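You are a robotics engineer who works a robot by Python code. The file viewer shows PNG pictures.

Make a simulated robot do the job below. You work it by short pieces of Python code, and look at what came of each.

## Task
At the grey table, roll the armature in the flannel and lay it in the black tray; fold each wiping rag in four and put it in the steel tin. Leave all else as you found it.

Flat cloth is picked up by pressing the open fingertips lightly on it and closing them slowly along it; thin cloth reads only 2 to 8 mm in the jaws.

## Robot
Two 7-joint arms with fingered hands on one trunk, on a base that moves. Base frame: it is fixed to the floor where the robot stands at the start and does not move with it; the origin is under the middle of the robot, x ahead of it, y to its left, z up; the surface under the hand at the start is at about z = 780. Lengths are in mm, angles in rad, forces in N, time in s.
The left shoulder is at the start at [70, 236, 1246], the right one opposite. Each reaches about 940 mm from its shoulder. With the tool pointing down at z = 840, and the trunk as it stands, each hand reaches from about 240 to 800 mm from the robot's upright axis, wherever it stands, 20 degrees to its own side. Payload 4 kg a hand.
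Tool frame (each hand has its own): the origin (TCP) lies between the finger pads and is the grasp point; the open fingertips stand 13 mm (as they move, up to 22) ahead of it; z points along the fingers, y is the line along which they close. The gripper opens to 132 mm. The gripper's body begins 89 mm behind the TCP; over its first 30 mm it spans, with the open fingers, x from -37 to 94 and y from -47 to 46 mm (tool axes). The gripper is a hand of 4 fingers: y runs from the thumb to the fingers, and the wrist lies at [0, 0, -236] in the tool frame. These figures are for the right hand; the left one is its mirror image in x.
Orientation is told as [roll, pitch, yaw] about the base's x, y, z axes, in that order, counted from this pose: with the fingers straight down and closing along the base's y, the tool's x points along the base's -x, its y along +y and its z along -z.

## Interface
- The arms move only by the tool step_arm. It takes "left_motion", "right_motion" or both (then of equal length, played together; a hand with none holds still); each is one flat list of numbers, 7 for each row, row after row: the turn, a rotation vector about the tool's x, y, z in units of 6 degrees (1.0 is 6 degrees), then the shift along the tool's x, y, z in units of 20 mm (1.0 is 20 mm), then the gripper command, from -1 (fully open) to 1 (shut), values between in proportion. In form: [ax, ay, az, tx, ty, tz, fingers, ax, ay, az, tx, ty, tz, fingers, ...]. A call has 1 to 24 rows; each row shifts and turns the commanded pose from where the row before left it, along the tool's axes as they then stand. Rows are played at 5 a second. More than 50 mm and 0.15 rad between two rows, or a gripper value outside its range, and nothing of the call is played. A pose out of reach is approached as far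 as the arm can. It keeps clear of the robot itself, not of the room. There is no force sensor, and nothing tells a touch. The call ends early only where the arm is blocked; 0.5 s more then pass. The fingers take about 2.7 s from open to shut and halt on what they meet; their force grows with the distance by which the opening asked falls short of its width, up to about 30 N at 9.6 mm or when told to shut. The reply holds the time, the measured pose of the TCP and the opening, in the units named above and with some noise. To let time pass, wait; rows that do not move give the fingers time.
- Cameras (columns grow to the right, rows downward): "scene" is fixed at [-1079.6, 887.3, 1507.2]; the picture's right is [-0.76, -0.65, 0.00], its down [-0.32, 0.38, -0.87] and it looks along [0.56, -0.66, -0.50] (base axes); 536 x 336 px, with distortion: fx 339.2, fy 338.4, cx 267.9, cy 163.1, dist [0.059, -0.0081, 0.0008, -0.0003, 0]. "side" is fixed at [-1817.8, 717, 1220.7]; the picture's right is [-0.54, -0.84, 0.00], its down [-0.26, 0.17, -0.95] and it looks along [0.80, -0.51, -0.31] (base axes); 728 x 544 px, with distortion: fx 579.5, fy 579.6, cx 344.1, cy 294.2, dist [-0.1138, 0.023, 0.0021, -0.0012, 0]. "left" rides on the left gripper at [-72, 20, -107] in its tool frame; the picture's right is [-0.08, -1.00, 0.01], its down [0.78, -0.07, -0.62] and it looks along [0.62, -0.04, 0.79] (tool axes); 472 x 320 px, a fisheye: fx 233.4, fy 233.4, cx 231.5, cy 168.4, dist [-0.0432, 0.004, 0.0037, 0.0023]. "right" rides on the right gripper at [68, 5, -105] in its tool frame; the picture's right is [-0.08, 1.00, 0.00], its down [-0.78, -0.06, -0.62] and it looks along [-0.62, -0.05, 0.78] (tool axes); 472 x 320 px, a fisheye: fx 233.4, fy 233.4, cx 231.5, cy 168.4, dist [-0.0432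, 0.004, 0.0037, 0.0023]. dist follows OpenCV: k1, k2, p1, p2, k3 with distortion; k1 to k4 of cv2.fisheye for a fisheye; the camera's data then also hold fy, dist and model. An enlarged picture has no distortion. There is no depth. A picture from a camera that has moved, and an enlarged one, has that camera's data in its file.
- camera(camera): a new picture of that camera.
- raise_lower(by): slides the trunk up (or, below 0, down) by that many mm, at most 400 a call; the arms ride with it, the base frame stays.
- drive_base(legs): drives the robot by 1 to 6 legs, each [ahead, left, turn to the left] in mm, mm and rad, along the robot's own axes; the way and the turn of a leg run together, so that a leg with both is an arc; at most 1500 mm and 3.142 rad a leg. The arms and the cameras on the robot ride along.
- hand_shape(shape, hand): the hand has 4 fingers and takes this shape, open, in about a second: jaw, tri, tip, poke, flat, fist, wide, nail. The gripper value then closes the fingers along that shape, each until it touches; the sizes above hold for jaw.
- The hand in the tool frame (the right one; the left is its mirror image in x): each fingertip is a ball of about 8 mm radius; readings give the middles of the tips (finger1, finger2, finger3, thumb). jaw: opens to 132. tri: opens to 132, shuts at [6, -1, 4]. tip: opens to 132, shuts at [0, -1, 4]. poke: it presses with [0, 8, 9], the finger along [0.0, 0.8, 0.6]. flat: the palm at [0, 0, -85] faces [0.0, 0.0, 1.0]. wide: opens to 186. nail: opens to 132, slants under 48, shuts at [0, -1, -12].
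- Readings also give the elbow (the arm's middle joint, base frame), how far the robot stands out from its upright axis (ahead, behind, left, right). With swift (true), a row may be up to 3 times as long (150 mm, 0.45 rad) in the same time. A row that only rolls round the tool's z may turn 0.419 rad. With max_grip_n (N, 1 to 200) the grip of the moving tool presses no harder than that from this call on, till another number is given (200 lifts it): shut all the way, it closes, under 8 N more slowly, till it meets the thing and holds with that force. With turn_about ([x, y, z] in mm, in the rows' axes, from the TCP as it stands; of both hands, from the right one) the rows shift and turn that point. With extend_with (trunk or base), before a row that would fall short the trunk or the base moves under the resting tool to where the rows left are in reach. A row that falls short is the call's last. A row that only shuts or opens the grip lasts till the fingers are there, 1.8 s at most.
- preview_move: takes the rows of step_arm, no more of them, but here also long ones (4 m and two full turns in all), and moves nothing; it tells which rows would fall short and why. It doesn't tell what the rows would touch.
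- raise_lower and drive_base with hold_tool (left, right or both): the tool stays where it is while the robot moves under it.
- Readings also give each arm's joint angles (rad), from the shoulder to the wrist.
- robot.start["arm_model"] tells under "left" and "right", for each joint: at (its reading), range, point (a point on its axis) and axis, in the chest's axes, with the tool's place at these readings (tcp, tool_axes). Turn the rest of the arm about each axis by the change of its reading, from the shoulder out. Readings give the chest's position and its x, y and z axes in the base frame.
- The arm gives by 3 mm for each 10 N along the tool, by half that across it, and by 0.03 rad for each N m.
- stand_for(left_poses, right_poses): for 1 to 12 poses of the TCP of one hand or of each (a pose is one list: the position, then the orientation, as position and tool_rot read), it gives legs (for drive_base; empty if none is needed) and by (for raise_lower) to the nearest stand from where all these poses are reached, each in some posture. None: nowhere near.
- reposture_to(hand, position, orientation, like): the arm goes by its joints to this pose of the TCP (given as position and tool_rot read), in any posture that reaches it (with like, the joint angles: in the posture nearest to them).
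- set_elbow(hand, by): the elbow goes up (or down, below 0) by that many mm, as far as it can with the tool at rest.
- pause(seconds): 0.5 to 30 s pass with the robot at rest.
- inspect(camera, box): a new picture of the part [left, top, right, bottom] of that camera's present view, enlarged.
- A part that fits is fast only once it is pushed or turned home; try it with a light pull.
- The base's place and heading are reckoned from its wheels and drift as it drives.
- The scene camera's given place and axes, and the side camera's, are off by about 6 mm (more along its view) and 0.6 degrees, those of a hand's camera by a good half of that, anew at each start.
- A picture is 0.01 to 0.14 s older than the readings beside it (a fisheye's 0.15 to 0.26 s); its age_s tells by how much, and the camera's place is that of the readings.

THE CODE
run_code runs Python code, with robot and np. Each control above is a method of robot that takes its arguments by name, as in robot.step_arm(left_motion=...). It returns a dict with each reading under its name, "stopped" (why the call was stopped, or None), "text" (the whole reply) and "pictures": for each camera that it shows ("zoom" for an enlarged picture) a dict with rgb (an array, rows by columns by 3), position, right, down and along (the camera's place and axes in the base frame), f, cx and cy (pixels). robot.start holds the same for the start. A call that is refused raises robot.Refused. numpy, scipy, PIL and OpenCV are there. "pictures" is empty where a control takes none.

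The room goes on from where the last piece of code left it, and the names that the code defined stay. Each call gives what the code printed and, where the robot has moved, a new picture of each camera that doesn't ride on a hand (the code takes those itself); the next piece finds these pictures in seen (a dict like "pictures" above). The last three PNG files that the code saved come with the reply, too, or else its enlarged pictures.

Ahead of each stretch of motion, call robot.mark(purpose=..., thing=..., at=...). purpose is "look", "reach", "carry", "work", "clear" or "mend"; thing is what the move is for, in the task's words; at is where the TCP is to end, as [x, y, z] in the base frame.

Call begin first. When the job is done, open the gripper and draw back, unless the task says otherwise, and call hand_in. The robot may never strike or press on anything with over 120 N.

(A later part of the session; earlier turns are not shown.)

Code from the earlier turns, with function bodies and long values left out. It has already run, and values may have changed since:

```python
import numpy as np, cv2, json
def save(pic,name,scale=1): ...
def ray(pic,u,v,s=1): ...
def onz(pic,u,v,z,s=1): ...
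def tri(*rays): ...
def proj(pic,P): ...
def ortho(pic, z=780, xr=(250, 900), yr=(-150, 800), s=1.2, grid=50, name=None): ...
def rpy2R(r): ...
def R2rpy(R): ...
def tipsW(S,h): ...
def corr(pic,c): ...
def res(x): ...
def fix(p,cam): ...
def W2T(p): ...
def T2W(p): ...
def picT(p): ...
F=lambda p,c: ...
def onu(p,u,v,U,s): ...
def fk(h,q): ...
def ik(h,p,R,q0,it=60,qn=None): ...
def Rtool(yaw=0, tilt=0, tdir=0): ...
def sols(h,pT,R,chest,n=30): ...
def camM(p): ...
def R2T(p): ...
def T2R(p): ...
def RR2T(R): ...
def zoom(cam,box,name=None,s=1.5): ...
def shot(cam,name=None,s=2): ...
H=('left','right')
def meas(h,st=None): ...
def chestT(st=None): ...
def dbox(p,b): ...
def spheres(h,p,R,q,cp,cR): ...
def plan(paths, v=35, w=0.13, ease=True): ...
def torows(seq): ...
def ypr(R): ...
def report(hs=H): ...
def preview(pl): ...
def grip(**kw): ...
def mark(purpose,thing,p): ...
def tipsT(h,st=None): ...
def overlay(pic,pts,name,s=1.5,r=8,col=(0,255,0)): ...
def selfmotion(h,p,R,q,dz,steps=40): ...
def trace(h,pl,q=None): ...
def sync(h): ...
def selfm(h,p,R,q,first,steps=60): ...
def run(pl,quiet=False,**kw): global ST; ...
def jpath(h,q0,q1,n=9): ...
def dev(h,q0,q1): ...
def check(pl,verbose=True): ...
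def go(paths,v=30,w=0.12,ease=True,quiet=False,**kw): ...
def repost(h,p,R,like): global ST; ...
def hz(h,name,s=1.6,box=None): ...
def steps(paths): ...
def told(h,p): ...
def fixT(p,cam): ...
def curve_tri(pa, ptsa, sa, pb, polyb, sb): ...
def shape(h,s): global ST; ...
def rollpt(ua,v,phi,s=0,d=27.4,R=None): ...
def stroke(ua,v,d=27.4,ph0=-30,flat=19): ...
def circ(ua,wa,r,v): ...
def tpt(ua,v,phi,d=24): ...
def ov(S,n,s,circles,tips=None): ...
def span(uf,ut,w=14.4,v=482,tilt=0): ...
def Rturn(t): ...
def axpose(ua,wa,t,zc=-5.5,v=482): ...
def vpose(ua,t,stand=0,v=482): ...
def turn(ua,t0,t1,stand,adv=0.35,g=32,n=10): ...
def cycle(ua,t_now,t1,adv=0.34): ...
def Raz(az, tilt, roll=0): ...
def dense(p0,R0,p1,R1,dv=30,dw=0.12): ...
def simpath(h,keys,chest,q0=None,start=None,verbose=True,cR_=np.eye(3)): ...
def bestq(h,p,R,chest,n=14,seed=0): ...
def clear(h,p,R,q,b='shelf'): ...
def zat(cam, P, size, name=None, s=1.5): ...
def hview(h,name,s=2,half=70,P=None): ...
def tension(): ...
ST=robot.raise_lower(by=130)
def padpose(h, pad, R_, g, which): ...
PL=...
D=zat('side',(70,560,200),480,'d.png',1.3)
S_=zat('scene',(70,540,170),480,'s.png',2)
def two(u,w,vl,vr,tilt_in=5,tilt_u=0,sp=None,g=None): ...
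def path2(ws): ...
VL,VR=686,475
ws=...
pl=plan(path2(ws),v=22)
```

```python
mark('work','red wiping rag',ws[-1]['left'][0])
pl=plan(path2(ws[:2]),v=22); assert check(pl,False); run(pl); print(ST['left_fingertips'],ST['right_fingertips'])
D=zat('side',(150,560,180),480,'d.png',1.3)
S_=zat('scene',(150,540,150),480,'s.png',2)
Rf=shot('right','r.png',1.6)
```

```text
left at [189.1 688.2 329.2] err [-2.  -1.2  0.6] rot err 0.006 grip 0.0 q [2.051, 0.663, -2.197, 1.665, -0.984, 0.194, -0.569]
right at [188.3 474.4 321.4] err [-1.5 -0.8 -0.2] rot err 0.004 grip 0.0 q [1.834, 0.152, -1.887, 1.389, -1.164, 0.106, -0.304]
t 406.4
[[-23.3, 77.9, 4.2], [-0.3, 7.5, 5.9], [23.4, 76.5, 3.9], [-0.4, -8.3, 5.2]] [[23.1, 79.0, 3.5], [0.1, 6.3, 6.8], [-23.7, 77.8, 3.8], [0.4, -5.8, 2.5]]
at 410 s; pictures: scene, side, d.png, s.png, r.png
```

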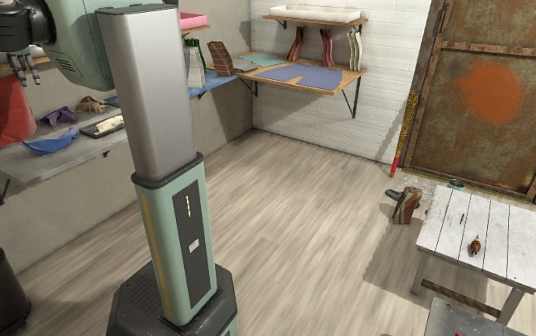

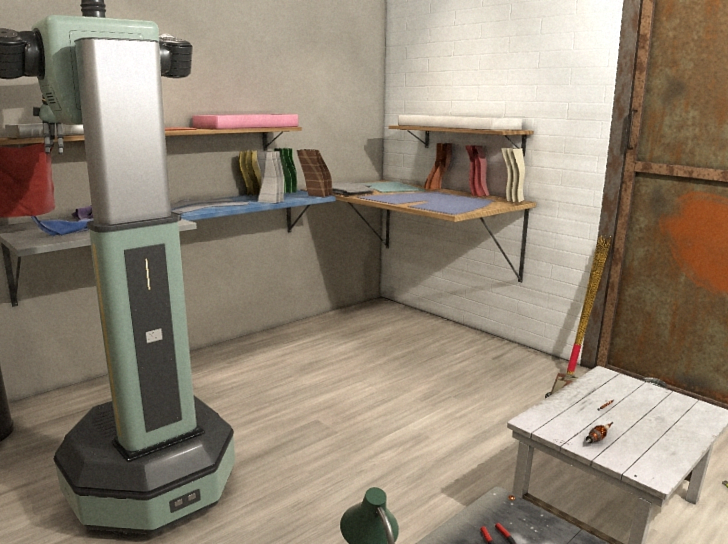

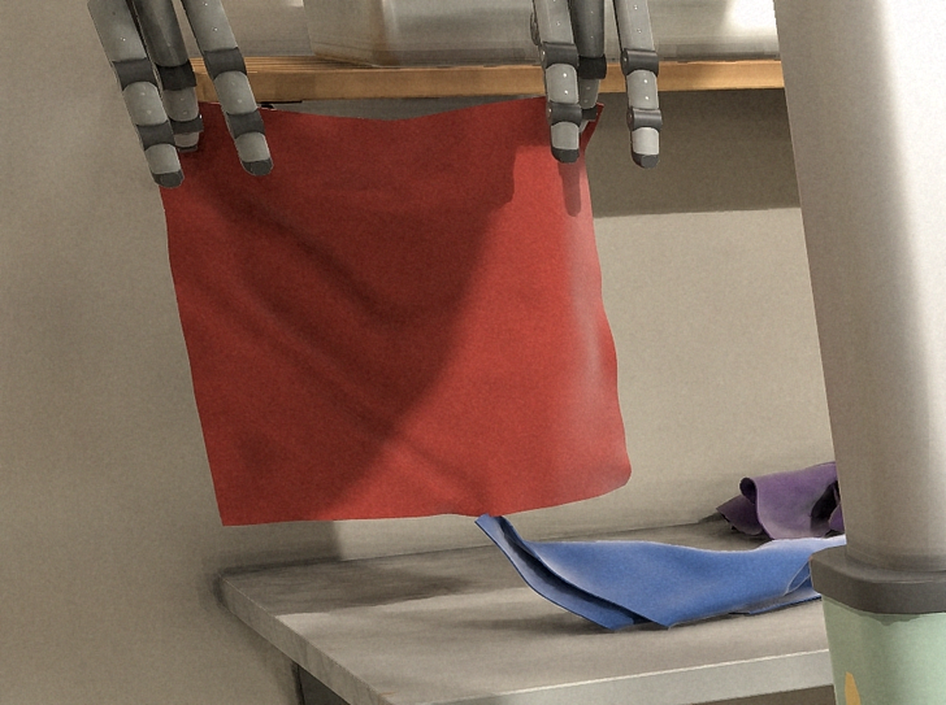

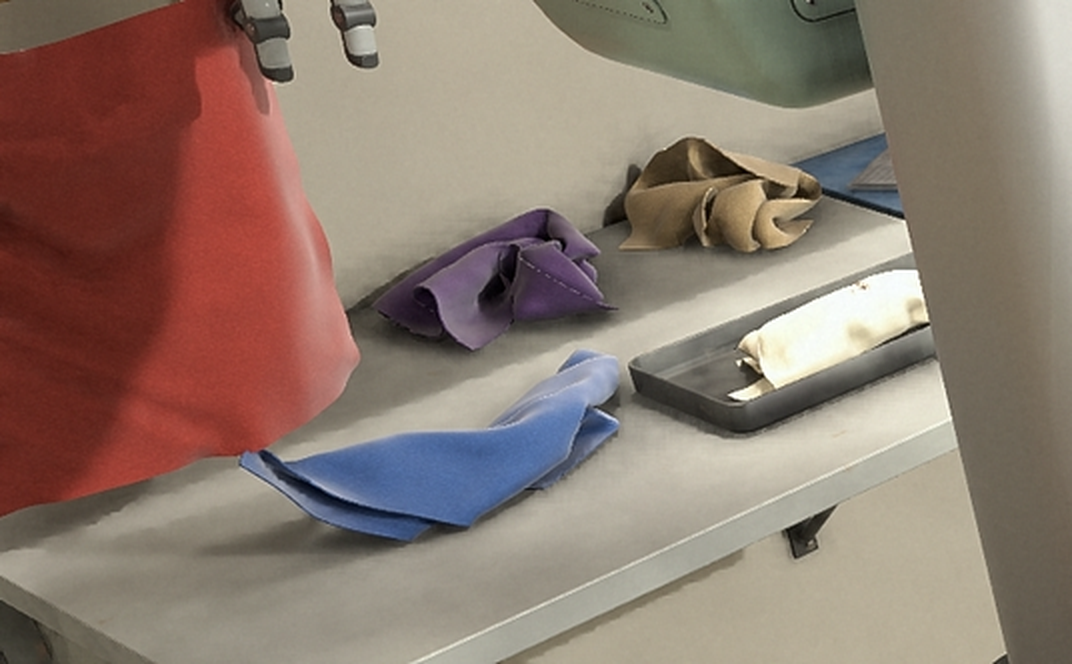

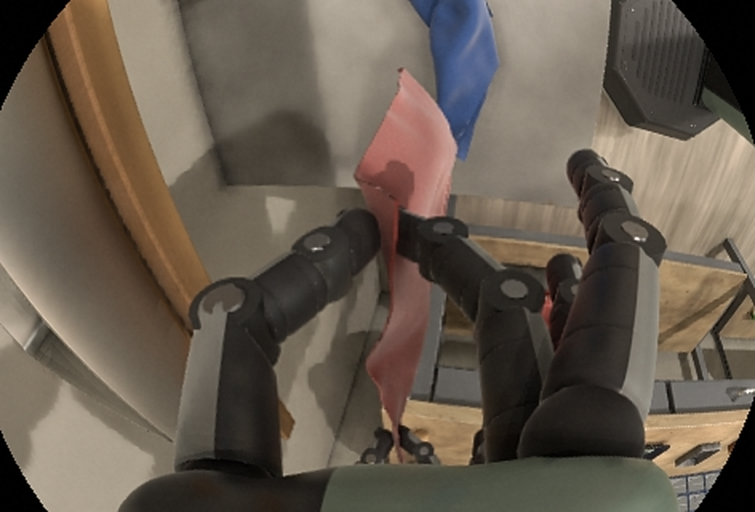

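```python
VL,VR=687,473
ws=[two(160,262,VL,VR,6,10),two(100,200,VL,VR,6,5),two(25,135,VL,VR,6,3,sp=16)]
pl=plan(path2(ws),v=20); assert check(pl); run(pl); print(ST['left_fingertips'],ST['right_fingertips'])
D=zat('side',(90,560,70),380,'d.png',1.3)
S_=zat('scene',(90,540,50),380,'s.png',2)
Rf=shot('right','r.png',2)
```

```text
left rows 15 ikerr 0.001 {} q [ 1.76  0.76 -2.32  1.92 -0.82 -0.07 -0.49] min margin 0.25 (J3)
right rows 15 ikerr 0.001 {} q [ 1.52  0.19 -1.99  1.66 -1.04 -0.13 -0.11] min margin 0.30 (J5)
left at [ 24.7 689.6 144.1] err [-2.1 -0.8  0.4] rot err 0.002 grip 0.0 q [1.656, 0.824, -2.157, 1.936, -0.939, -0.122, -0.525]
right at [ 24.4 472.4 137.2] err [-1.1 -0.8  0.5] rot err 0.003 grip 0.0 q [1.525, 0.197, -1.981, 1.686, -1.049, -0.134, -0.105]
t 413.7
[[-23.3, 77.9, 4.2], [0.3, 7.8, 7.1], [23.4, 76.5, 3.9], [-0.4, -8.3, 5.2]] [[23.1, 79.0, 3.5], [0.1, 6.3, 6.8], [-23.7, 77.8, 3.8], [0.4, -5.8, 2.5]]
at 414 s; pictures: scene, side, d.png, s.png, r.png
```

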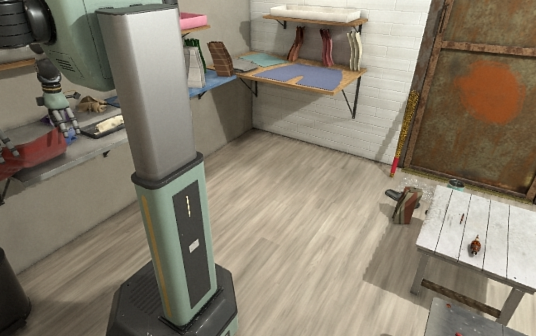

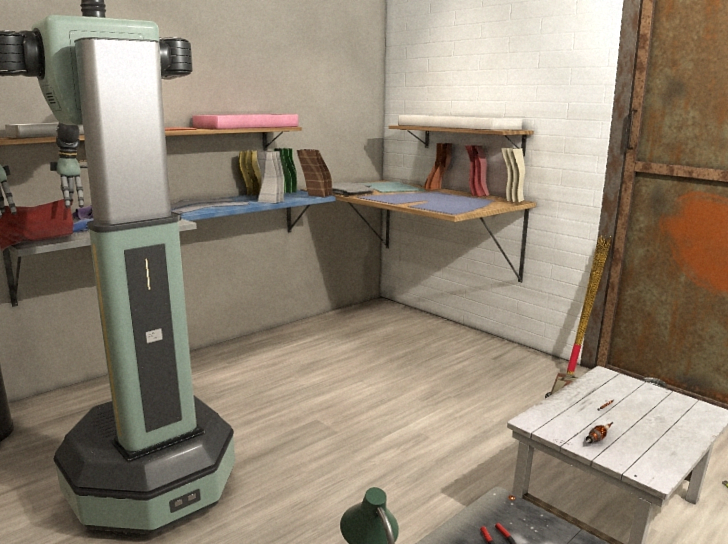

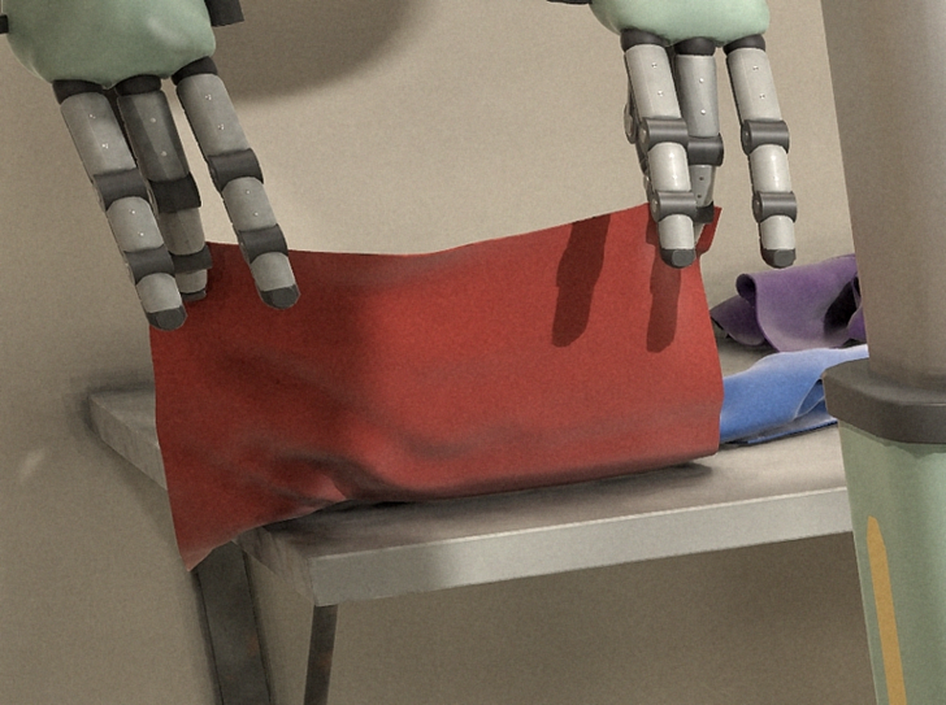

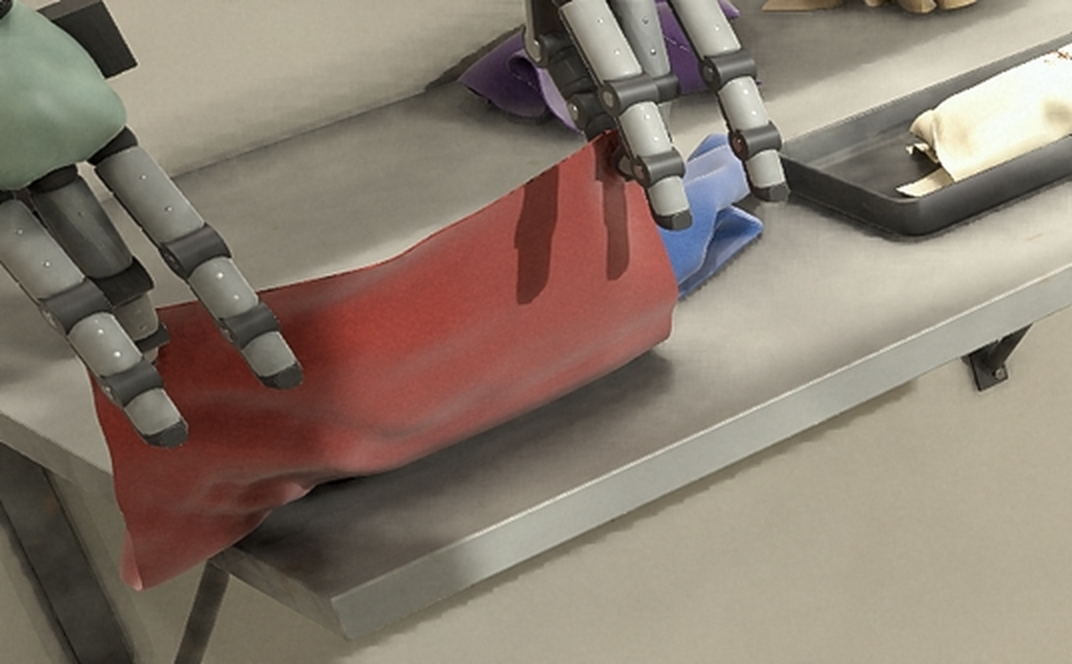

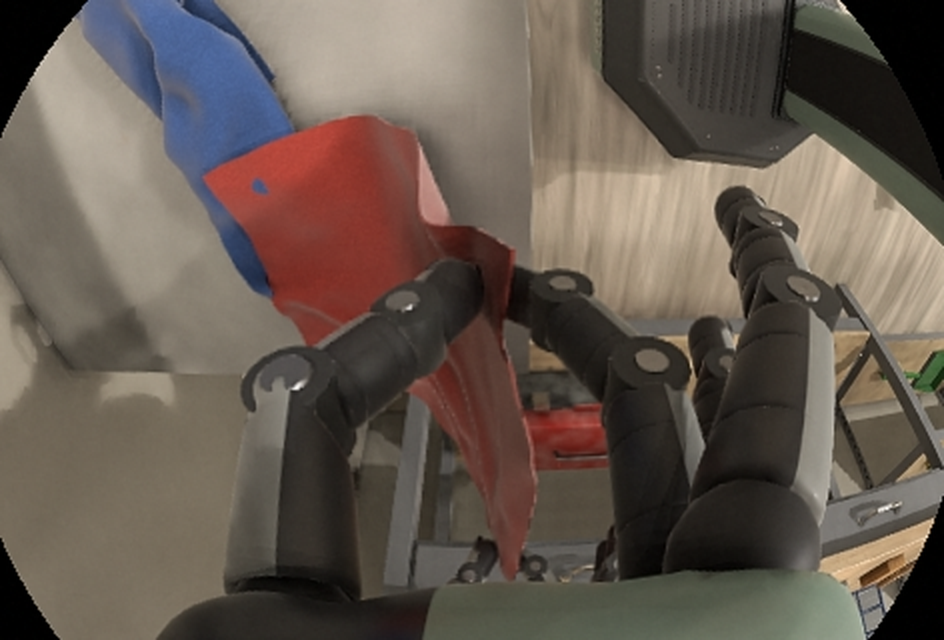

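```python
Lf=shot('left','l.png',2)
Lz=zoom('left',[230,0,380,40],'lz.png',1.8)
ortho(Rf,5,(-20,260),(330,620),3,50,'o.png');
```

```text
at 414 s; pictures: l.png, lz.png, o.png
```

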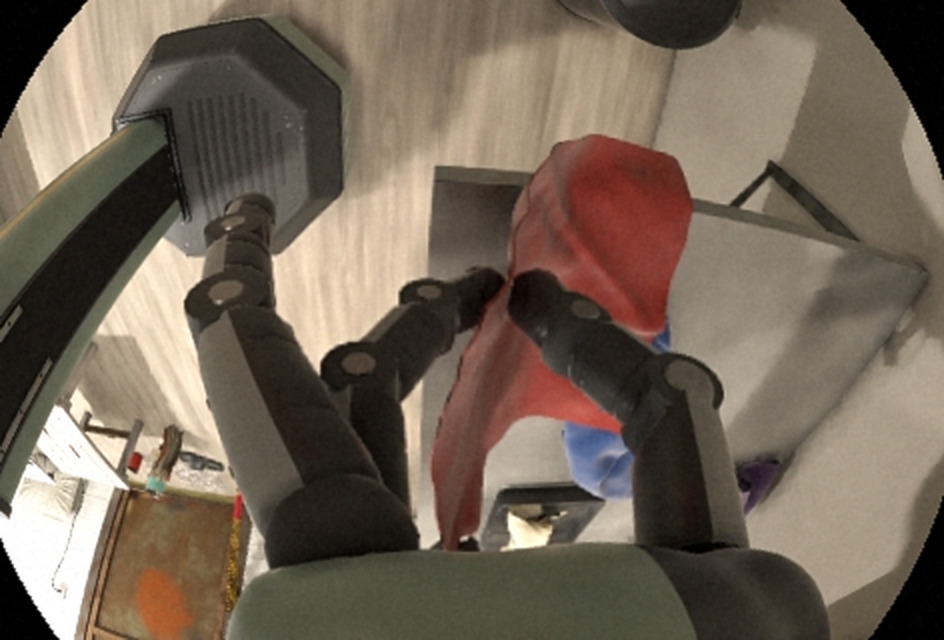

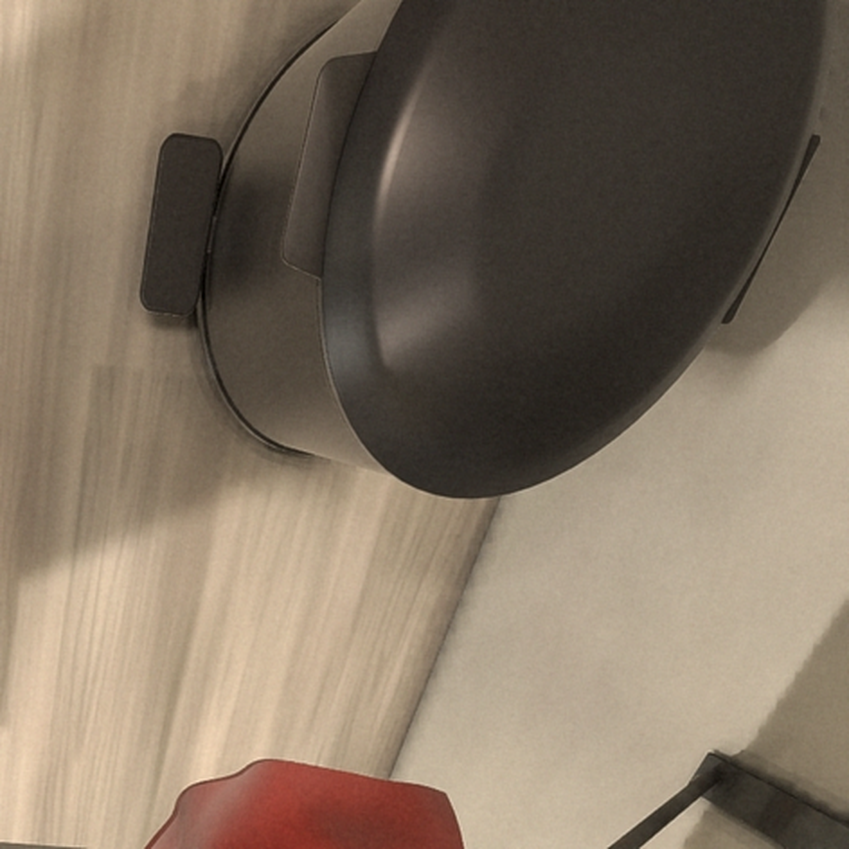

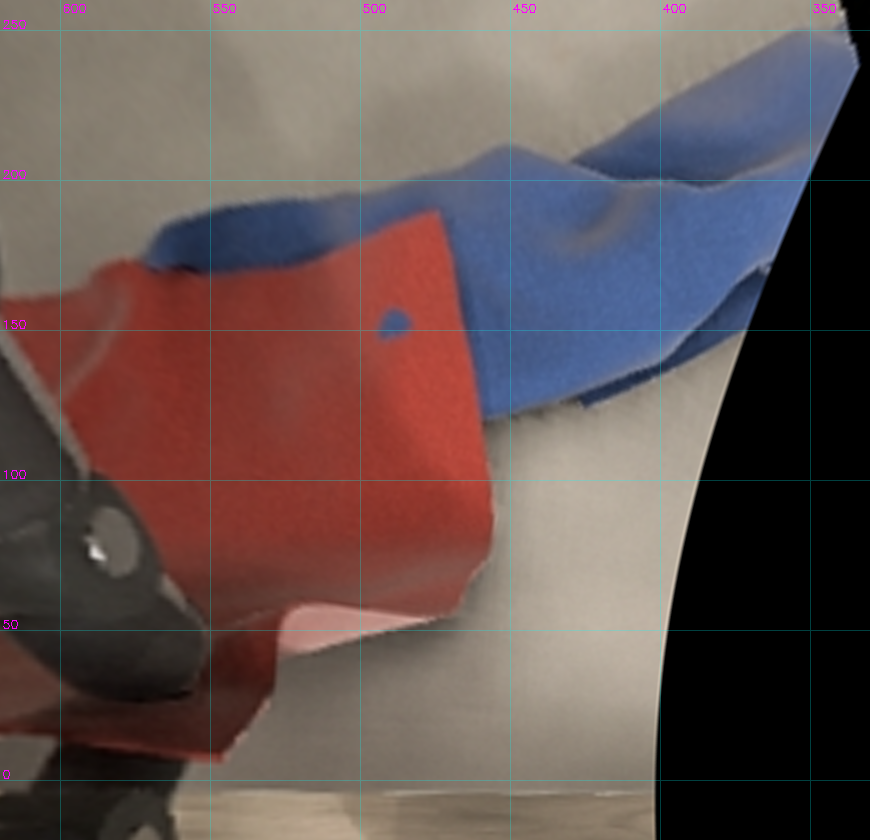

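```python
ws=[two(-42,120,VL-2,VR-2,6,3,sp=12)]
pl=plan(path2(ws),v=12); assert check(pl); run(pl)
Lf=shot('left','l.png',2); Rf=shot('right','r.png',2)
S_=zat('scene',(50,540,40),380,'s.png',2)
```

```text
left rows 7 ikerr 0.001 {} q [ 1.61  0.89 -2.2   2.1  -0.91 -0.26 -0.48] min margin 0.37 (J3)
right rows 7 ikerr 0.001 {} q [ 1.48  0.2  -2.    1.85 -1.05 -0.26  0.03] min margin 0.41 (J5)
left at [-42.4 687.4 129.1] err [-2.1 -1.   0.4] rot err 0.004 grip 0.0 q [1.604, 0.901, -2.183, 2.115, -0.922, -0.278, -0.473]
right at [-42.5 470.2 122.4] err [-1.1 -1.   0.7] rot err 0.004 grip 0.0 q [1.487, 0.204, -2.009, 1.866, -1.052, -0.265, 0.042]
t 416.5
at 417 s; pictures: scene, side, l.png, r.png, s.png
```

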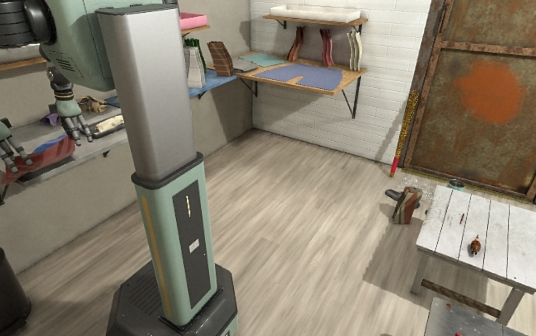

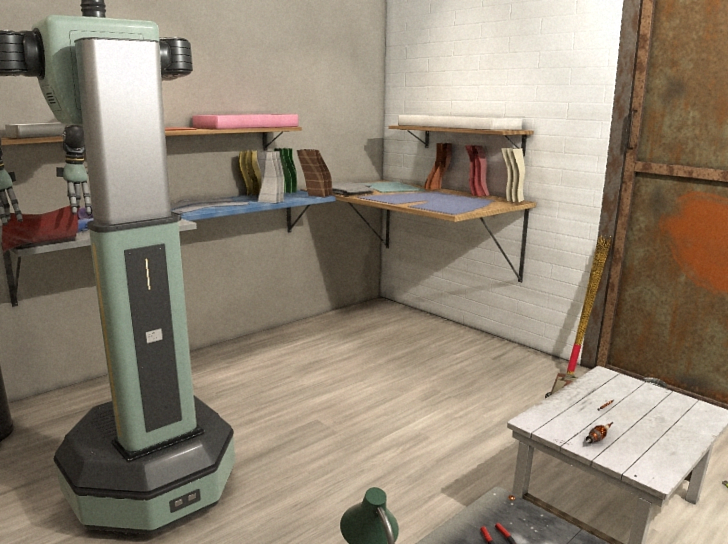

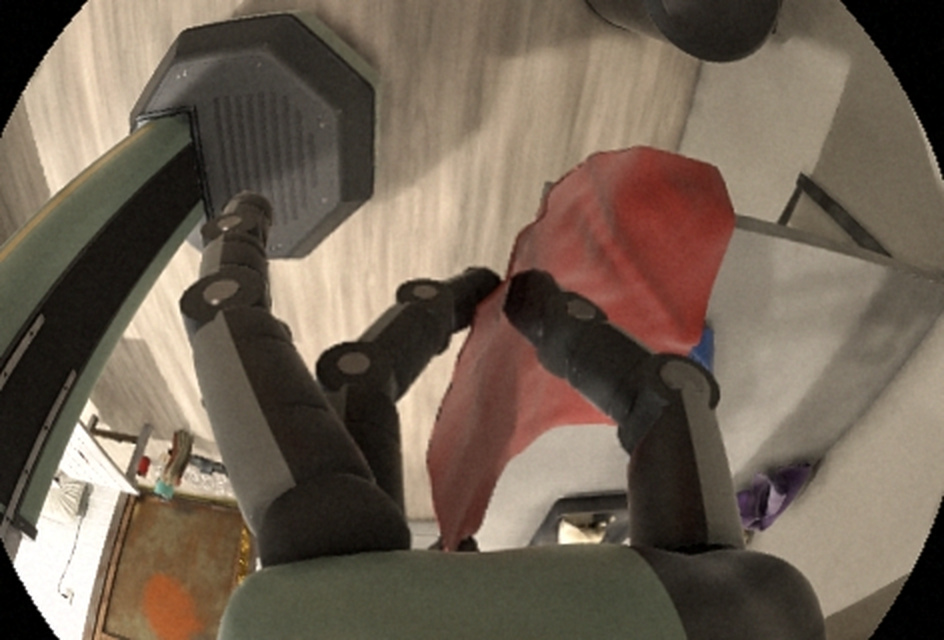

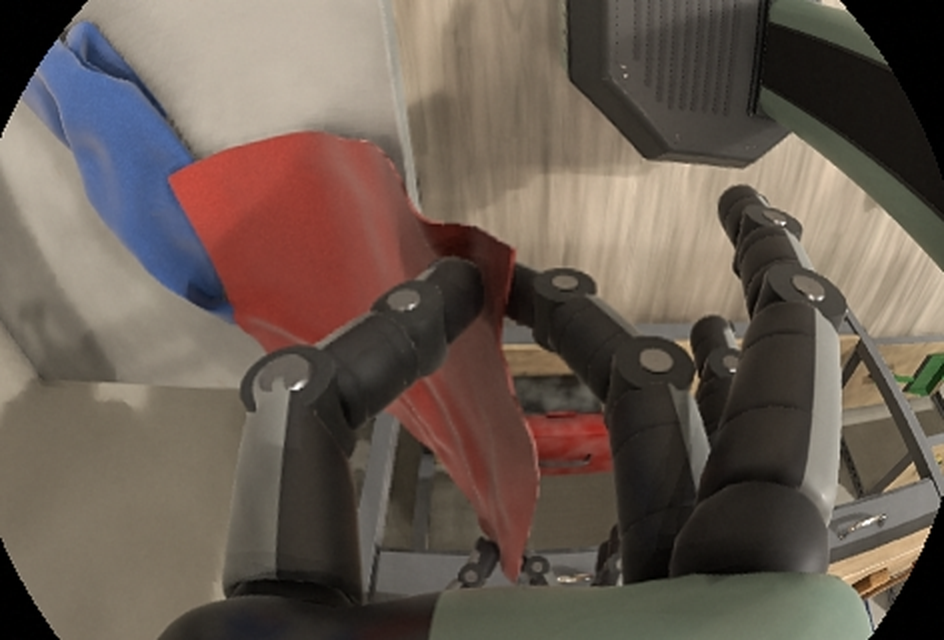

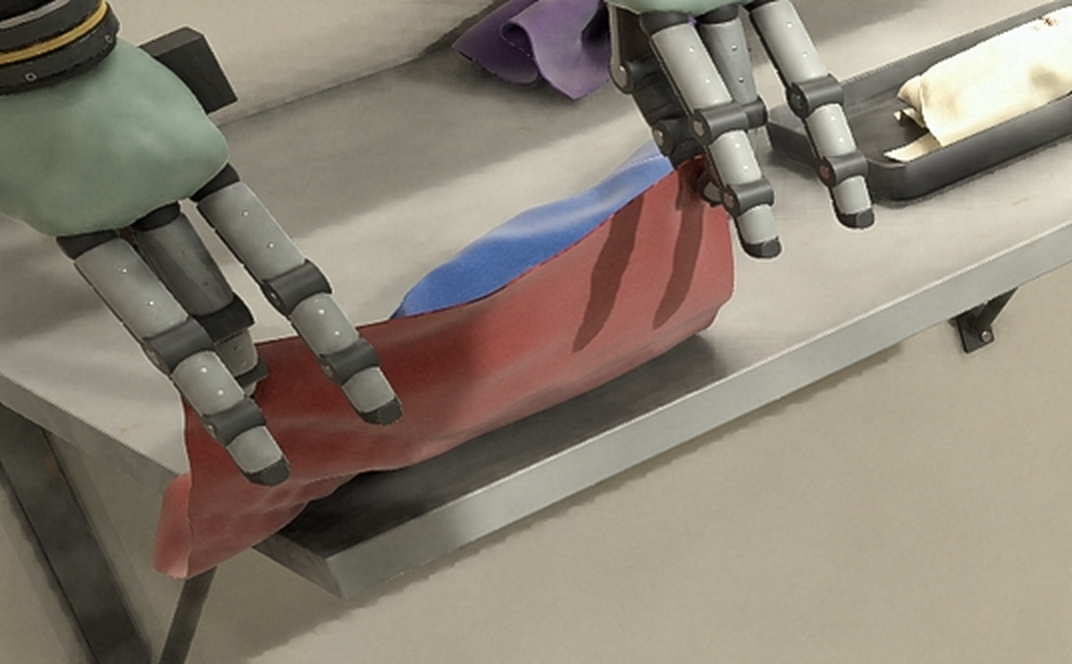

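```python
Rz=zoom('right',[70,60,150,175],'r.png',2)
Lz=zoom('left',[300,65,380,185],'l.png',2)
D=zat('side',(40,670,10),200,'d.png',1.2)
print('K1',[onz(Rf,168,177,w,2).round() for w in (2,15,30)])
print('link',tri(ray(Rf,235,322,2),ray(Lf,707,321,2)))
print('edge L',[onz(Lf,*uv,2,2).round() for uv in [(734,215),(722,265),(710,300)]])
print('K2',tri(ray(Lf,718,168,2),ray(S_,155,530,2)))
```

```text
K1 [array([140., 463.,   2.]), array([129., 459.,  15.]), array([115., 454.,  30.])]
link (array([136.51, 581.36,   1.44]), [1.1, 1.1])
edge L [array([117., 669.,   2.]), array([124., 631.,   2.]), array([128., 602.,   2.])]
K2 (array([ 97.99, 693.98,  -5.19]), [0.5, 0.5])
at 417 s; pictures: r.png, l.png, d.png
```

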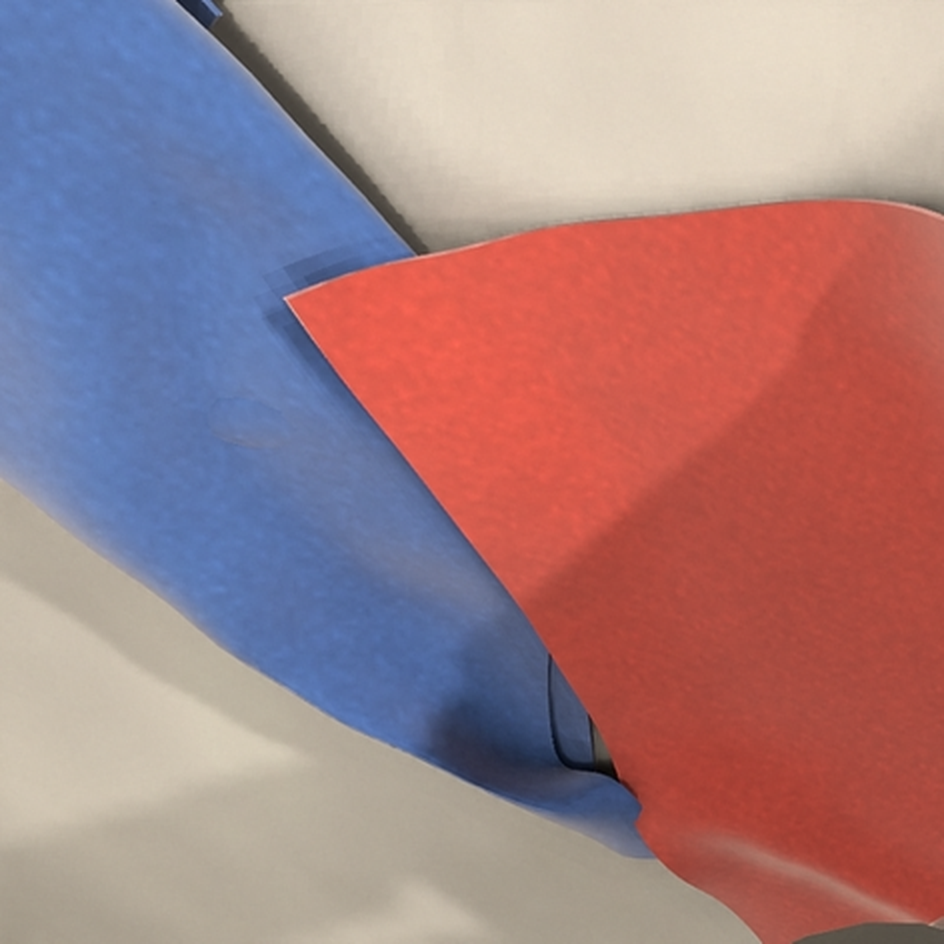

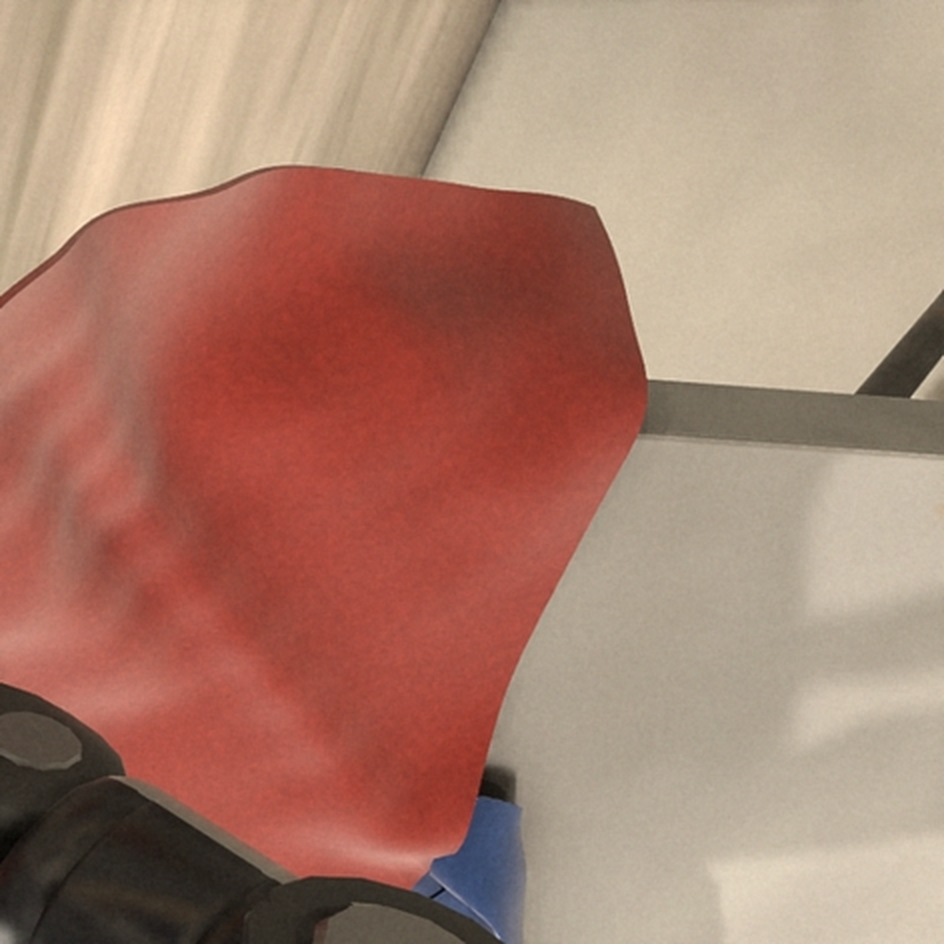

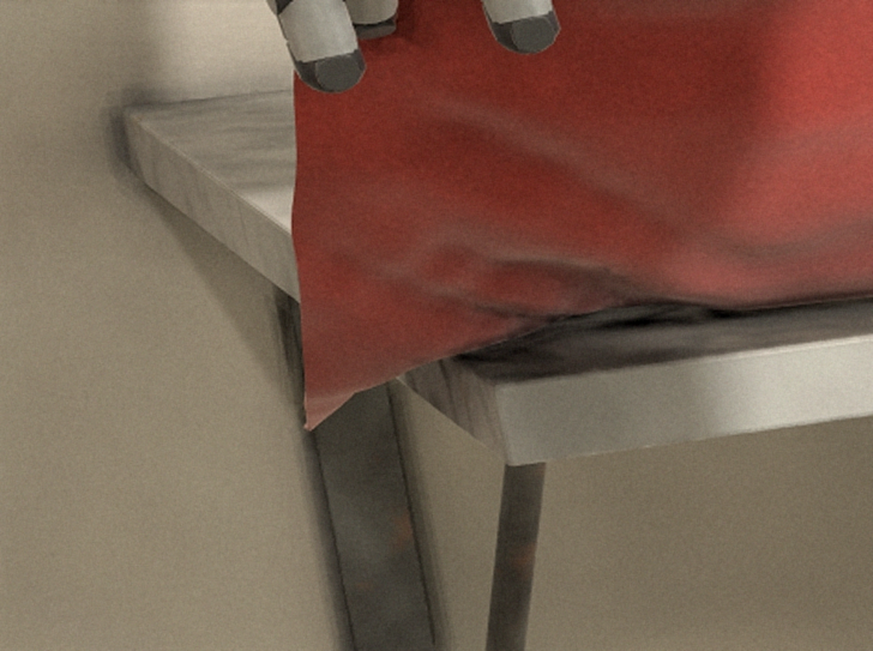

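```python
vl,vr=VL-2,VR-1
ws=[two(-78,118,vl,vr,6,3,sp=12),two(-78,118,vl,vr,6,3),two(-42,104,vl,vr,6,0,sp=14),two(8,86,vl,vr,6,-4,sp=14),two(45,62,vl,vr,6,-8,sp=12)]
pl=plan(path2(ws),v=14); assert check(pl); mark('work','red wiping rag',two(72,20,vl,vr)['left'][0]); run(pl)
Lf=shot('left','l.png',2); Rf=shot('right','r.png',2)
S_=zat('scene',(50,560,30),340,'s.png',2)
```

```text
left rows 15 ikerr 0.001 {} q [ 1.49  0.61 -2.17  1.5  -0.93  0.15 -0.67] min margin 0.32 (J4)
right rows 15 ikerr 0.001 {} q [ 1.39  0.06 -2.06  1.23 -0.99  0.16 -0.36] min margin 0.40 (J5)
left at [ 46.3 686.9  71.2] err [-1.3 -1.5  0.6] rot err 0.007 grip 0.0 q [1.466, 0.639, -2.115, 1.531, -0.958, 0.108, -0.674]
right at [ 45.9 471.4  63.8] err [-0.4 -0.8  0.2] rot err 0.001 grip 0.0 q [1.388, 0.086, -2.04, 1.262, -1.004, 0.129, -0.358]
t 420.2
at 420 s; pictures: scene, side, l.png, r.png, s.png
```

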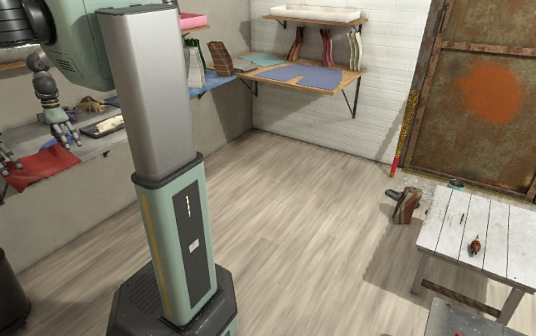

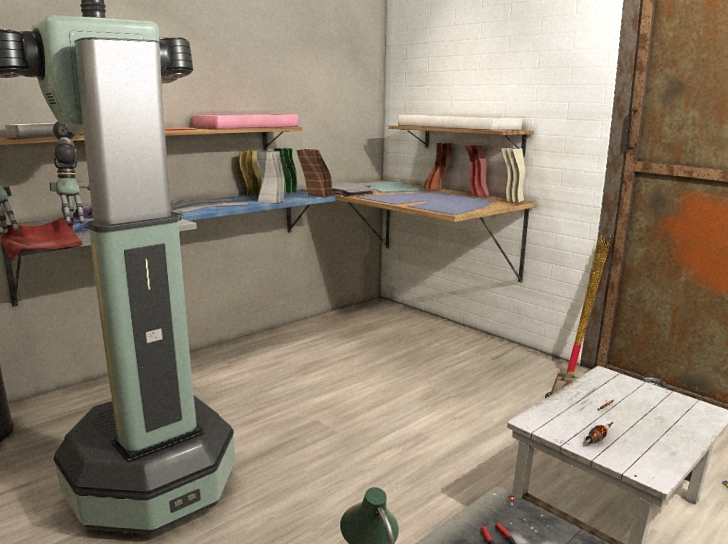

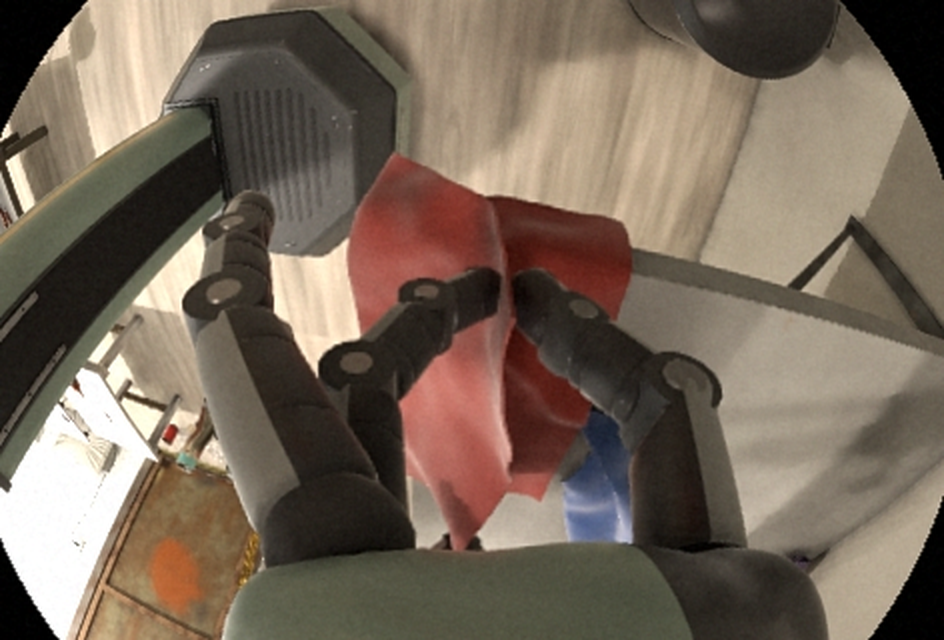

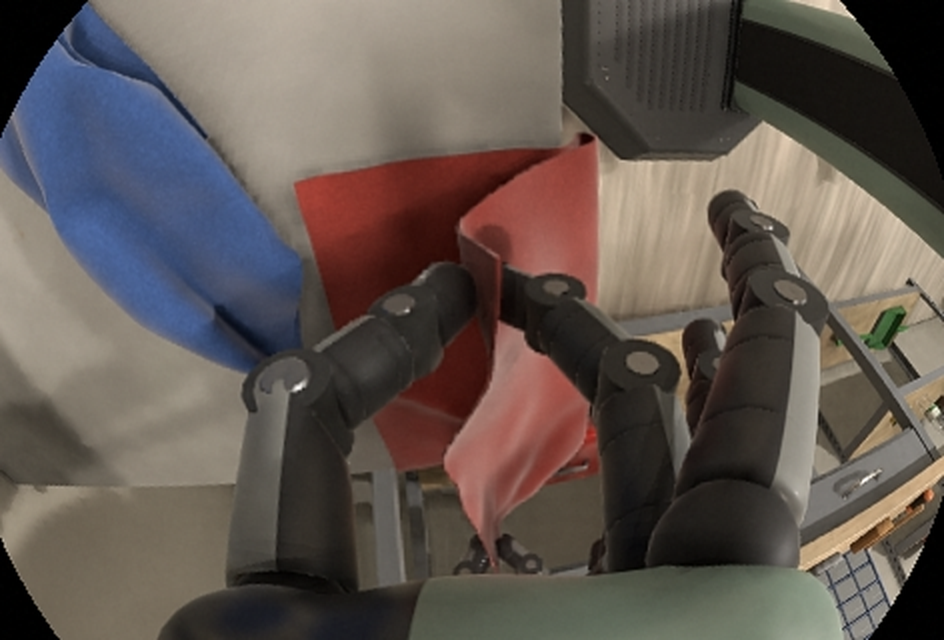

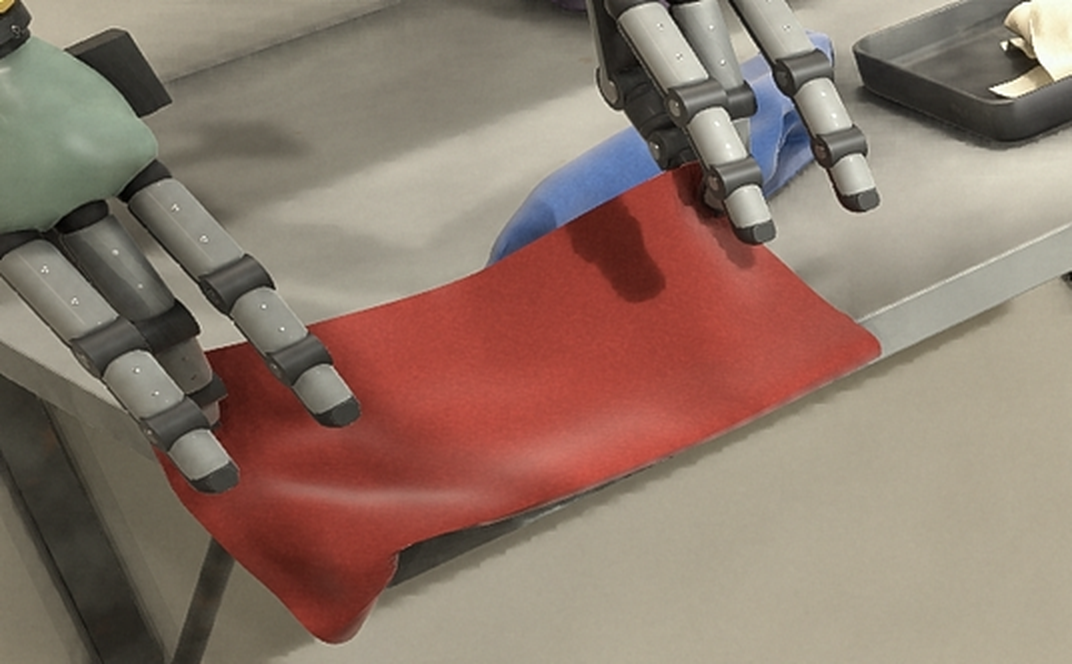

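```python
print('K1',onz(Rf,294,184,1.5,2).round(1),'hem R',[onz(Rf,*uv,2,2).round() for uv in [(315,260),(335,325),(375,425),(395,470)]])
print('side hem R',[onz(Rf,*uv,2,2).round() for uv in [(400,162),(500,150),(555,147)]],'table edge',[onz(Rf,*uv,0,2).round() for uv in [(562,30),(562,120)]])
print('hem L',[onz(Lf,*uv,2,2).round() for uv in [(632,275),(620,315),(588,415),(545,497)]])
print('K2',[onz(Lf,622,222,w,2).round() for w in (0,-10,-20,-30)])
print('crease R',tri(ray(Rf,595,138,2),ray(S_,882,348,2)),'crease L',tri(ray(Lf,395,153,2),ray(S_,335,640,2)))
V=hview('right','r.png',1.6,70); Vl=hview('left','l.png',1.6,70)
D=zat('side',(40,670,10),200,'d.png',1.2)
```

```text
K1 [ 99.5 454.7   1.5] hem R [array([100., 490.,   2.]), array([100., 526.,   2.]), array([ 98., 606.,   2.]), array([ 97., 660.,   2.])]
side hem R [array([ 59., 454.,   2.]), array([ 22., 454.,   2.]), array([  0., 455.,   2.])] table edge [array([ -3., 408.,   0.]), array([ -3., 444.,   0.])]
hem L [array([ 98., 662.,   2.]), array([ 99., 640.,   2.]), array([103., 566.,   2.]), array([101., 462.,   2.])]
K2 [array([ 87., 685.,   0.]), array([ 90., 680., -10.]), array([ 92., 675., -20.]), array([ 95., 670., -30.])]
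crease R (array([-20.52, 455.48,  -7.76]), [0.4, 0.4]) crease L (array([-12.36, 690.29, -27.32]), [0.9, 0.9])
at 420 s; pictures: r.png, l.png, d.png
```

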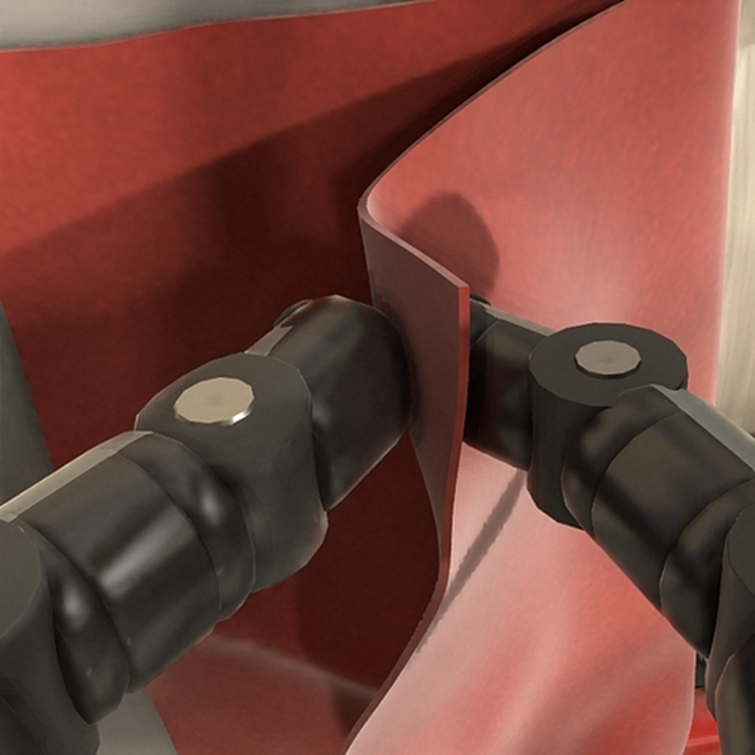

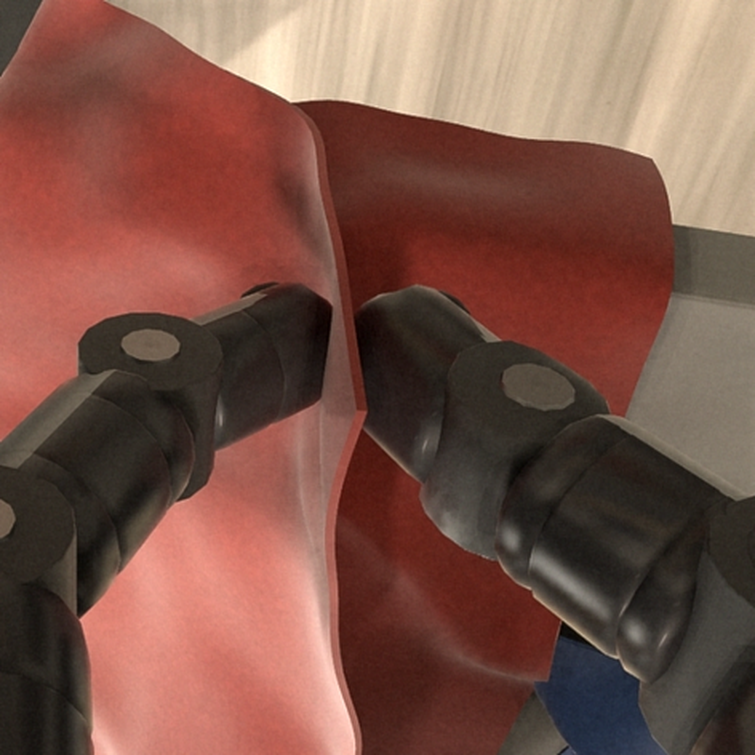

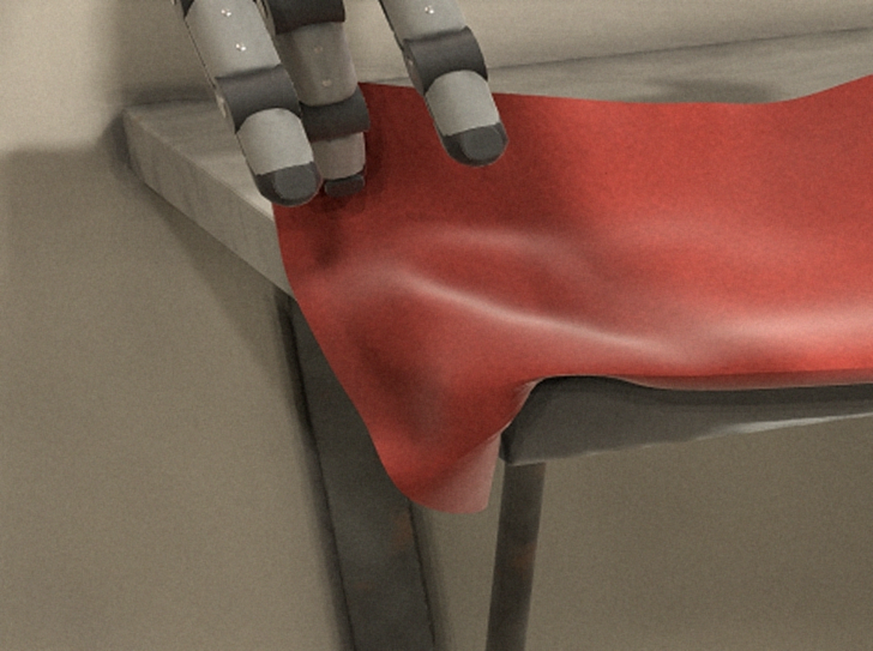

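```python
vl,vr=684,471
ws=[two(68,38,vl,vr,5,-12,sp=10),two(80,15,vl,vr,4,-15,sp=7)]
pl=plan(path2(ws),v=10); assert check(pl); run(pl)
S0=zat('scene',(50,560,20),340,'s0.png',2)
mark('clear','red wiping rag',two(95,70,vl,vr)['left'][0])
ws=[two(80,15,vl,vr,4,-15,g=10),two(82,17,vl,vr,4,-14,g=22),two(87,20,vl,vr,4,-12,g=34),two(93,22,vl,vr,4,-10,g=46),two(98,24,vl,vr,4,-8,g=56),two(98,24,vl,vr,4,-8,g=56)]
pl=steps({h:[w_[h][:3] for w_ in ws] for h in H}); assert check(pl); run(pl)
Lf=shot('left','l.png',2); Rf=shot('right','r.png',2)
```

```text
left rows 9 ikerr 0.001 {} q [ 1.35  0.35 -2.19  1.   -1.01  0.4  -0.84] min margin 0.37 (J3)
right rows 9 ikerr 0.001 {} q [ 1.23 -0.25 -2.31  0.51 -1.03  0.61 -0.61] min margin 0.15 (J2)
left at [ 81.7 686.3  24.4] err [-1.4 -1.   0.8] rot err 0.002 grip 0.0 q [1.356, 0.372, -2.178, 1.04, -1.016, 0.374, -0.822]
right at [ 80.5 470.2  16.9] err [-1.3 -1.1  0.3] rot err 0.005 grip 0.0 q [1.253, -0.211, -2.253, 0.595, -1.042, 0.536, -0.602]
t 423.2
left rows 6 ikerr 0.001 {} q [ 1.38  0.44 -2.15  1.14 -0.95  0.24 -0.79] min margin 0.38 (J3)
right rows 6 ikerr 0.000 {} q [ 1.29 -0.13 -2.15  0.75 -1.01  0.33 -0.56] min margin 0.15 (J2)
left at [ 98.9 686.5  33.8] err [-1.7 -0.8  1.1] rot err 0.003 grip 55.5 q [1.389, 0.454, -2.142, 1.18, -0.951, 0.223, -0.771]
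right at [ 98.2 470.3  25.8] err [-1.1 -1.1  0.1] rot err 0.006 grip 54.9 q [1.304, -0.103, -2.145, 0.81, -0.997, 0.311, -0.541]
t 427.7
at 428 s; pictures: scene, side, s0.png, l.png, r.png
```

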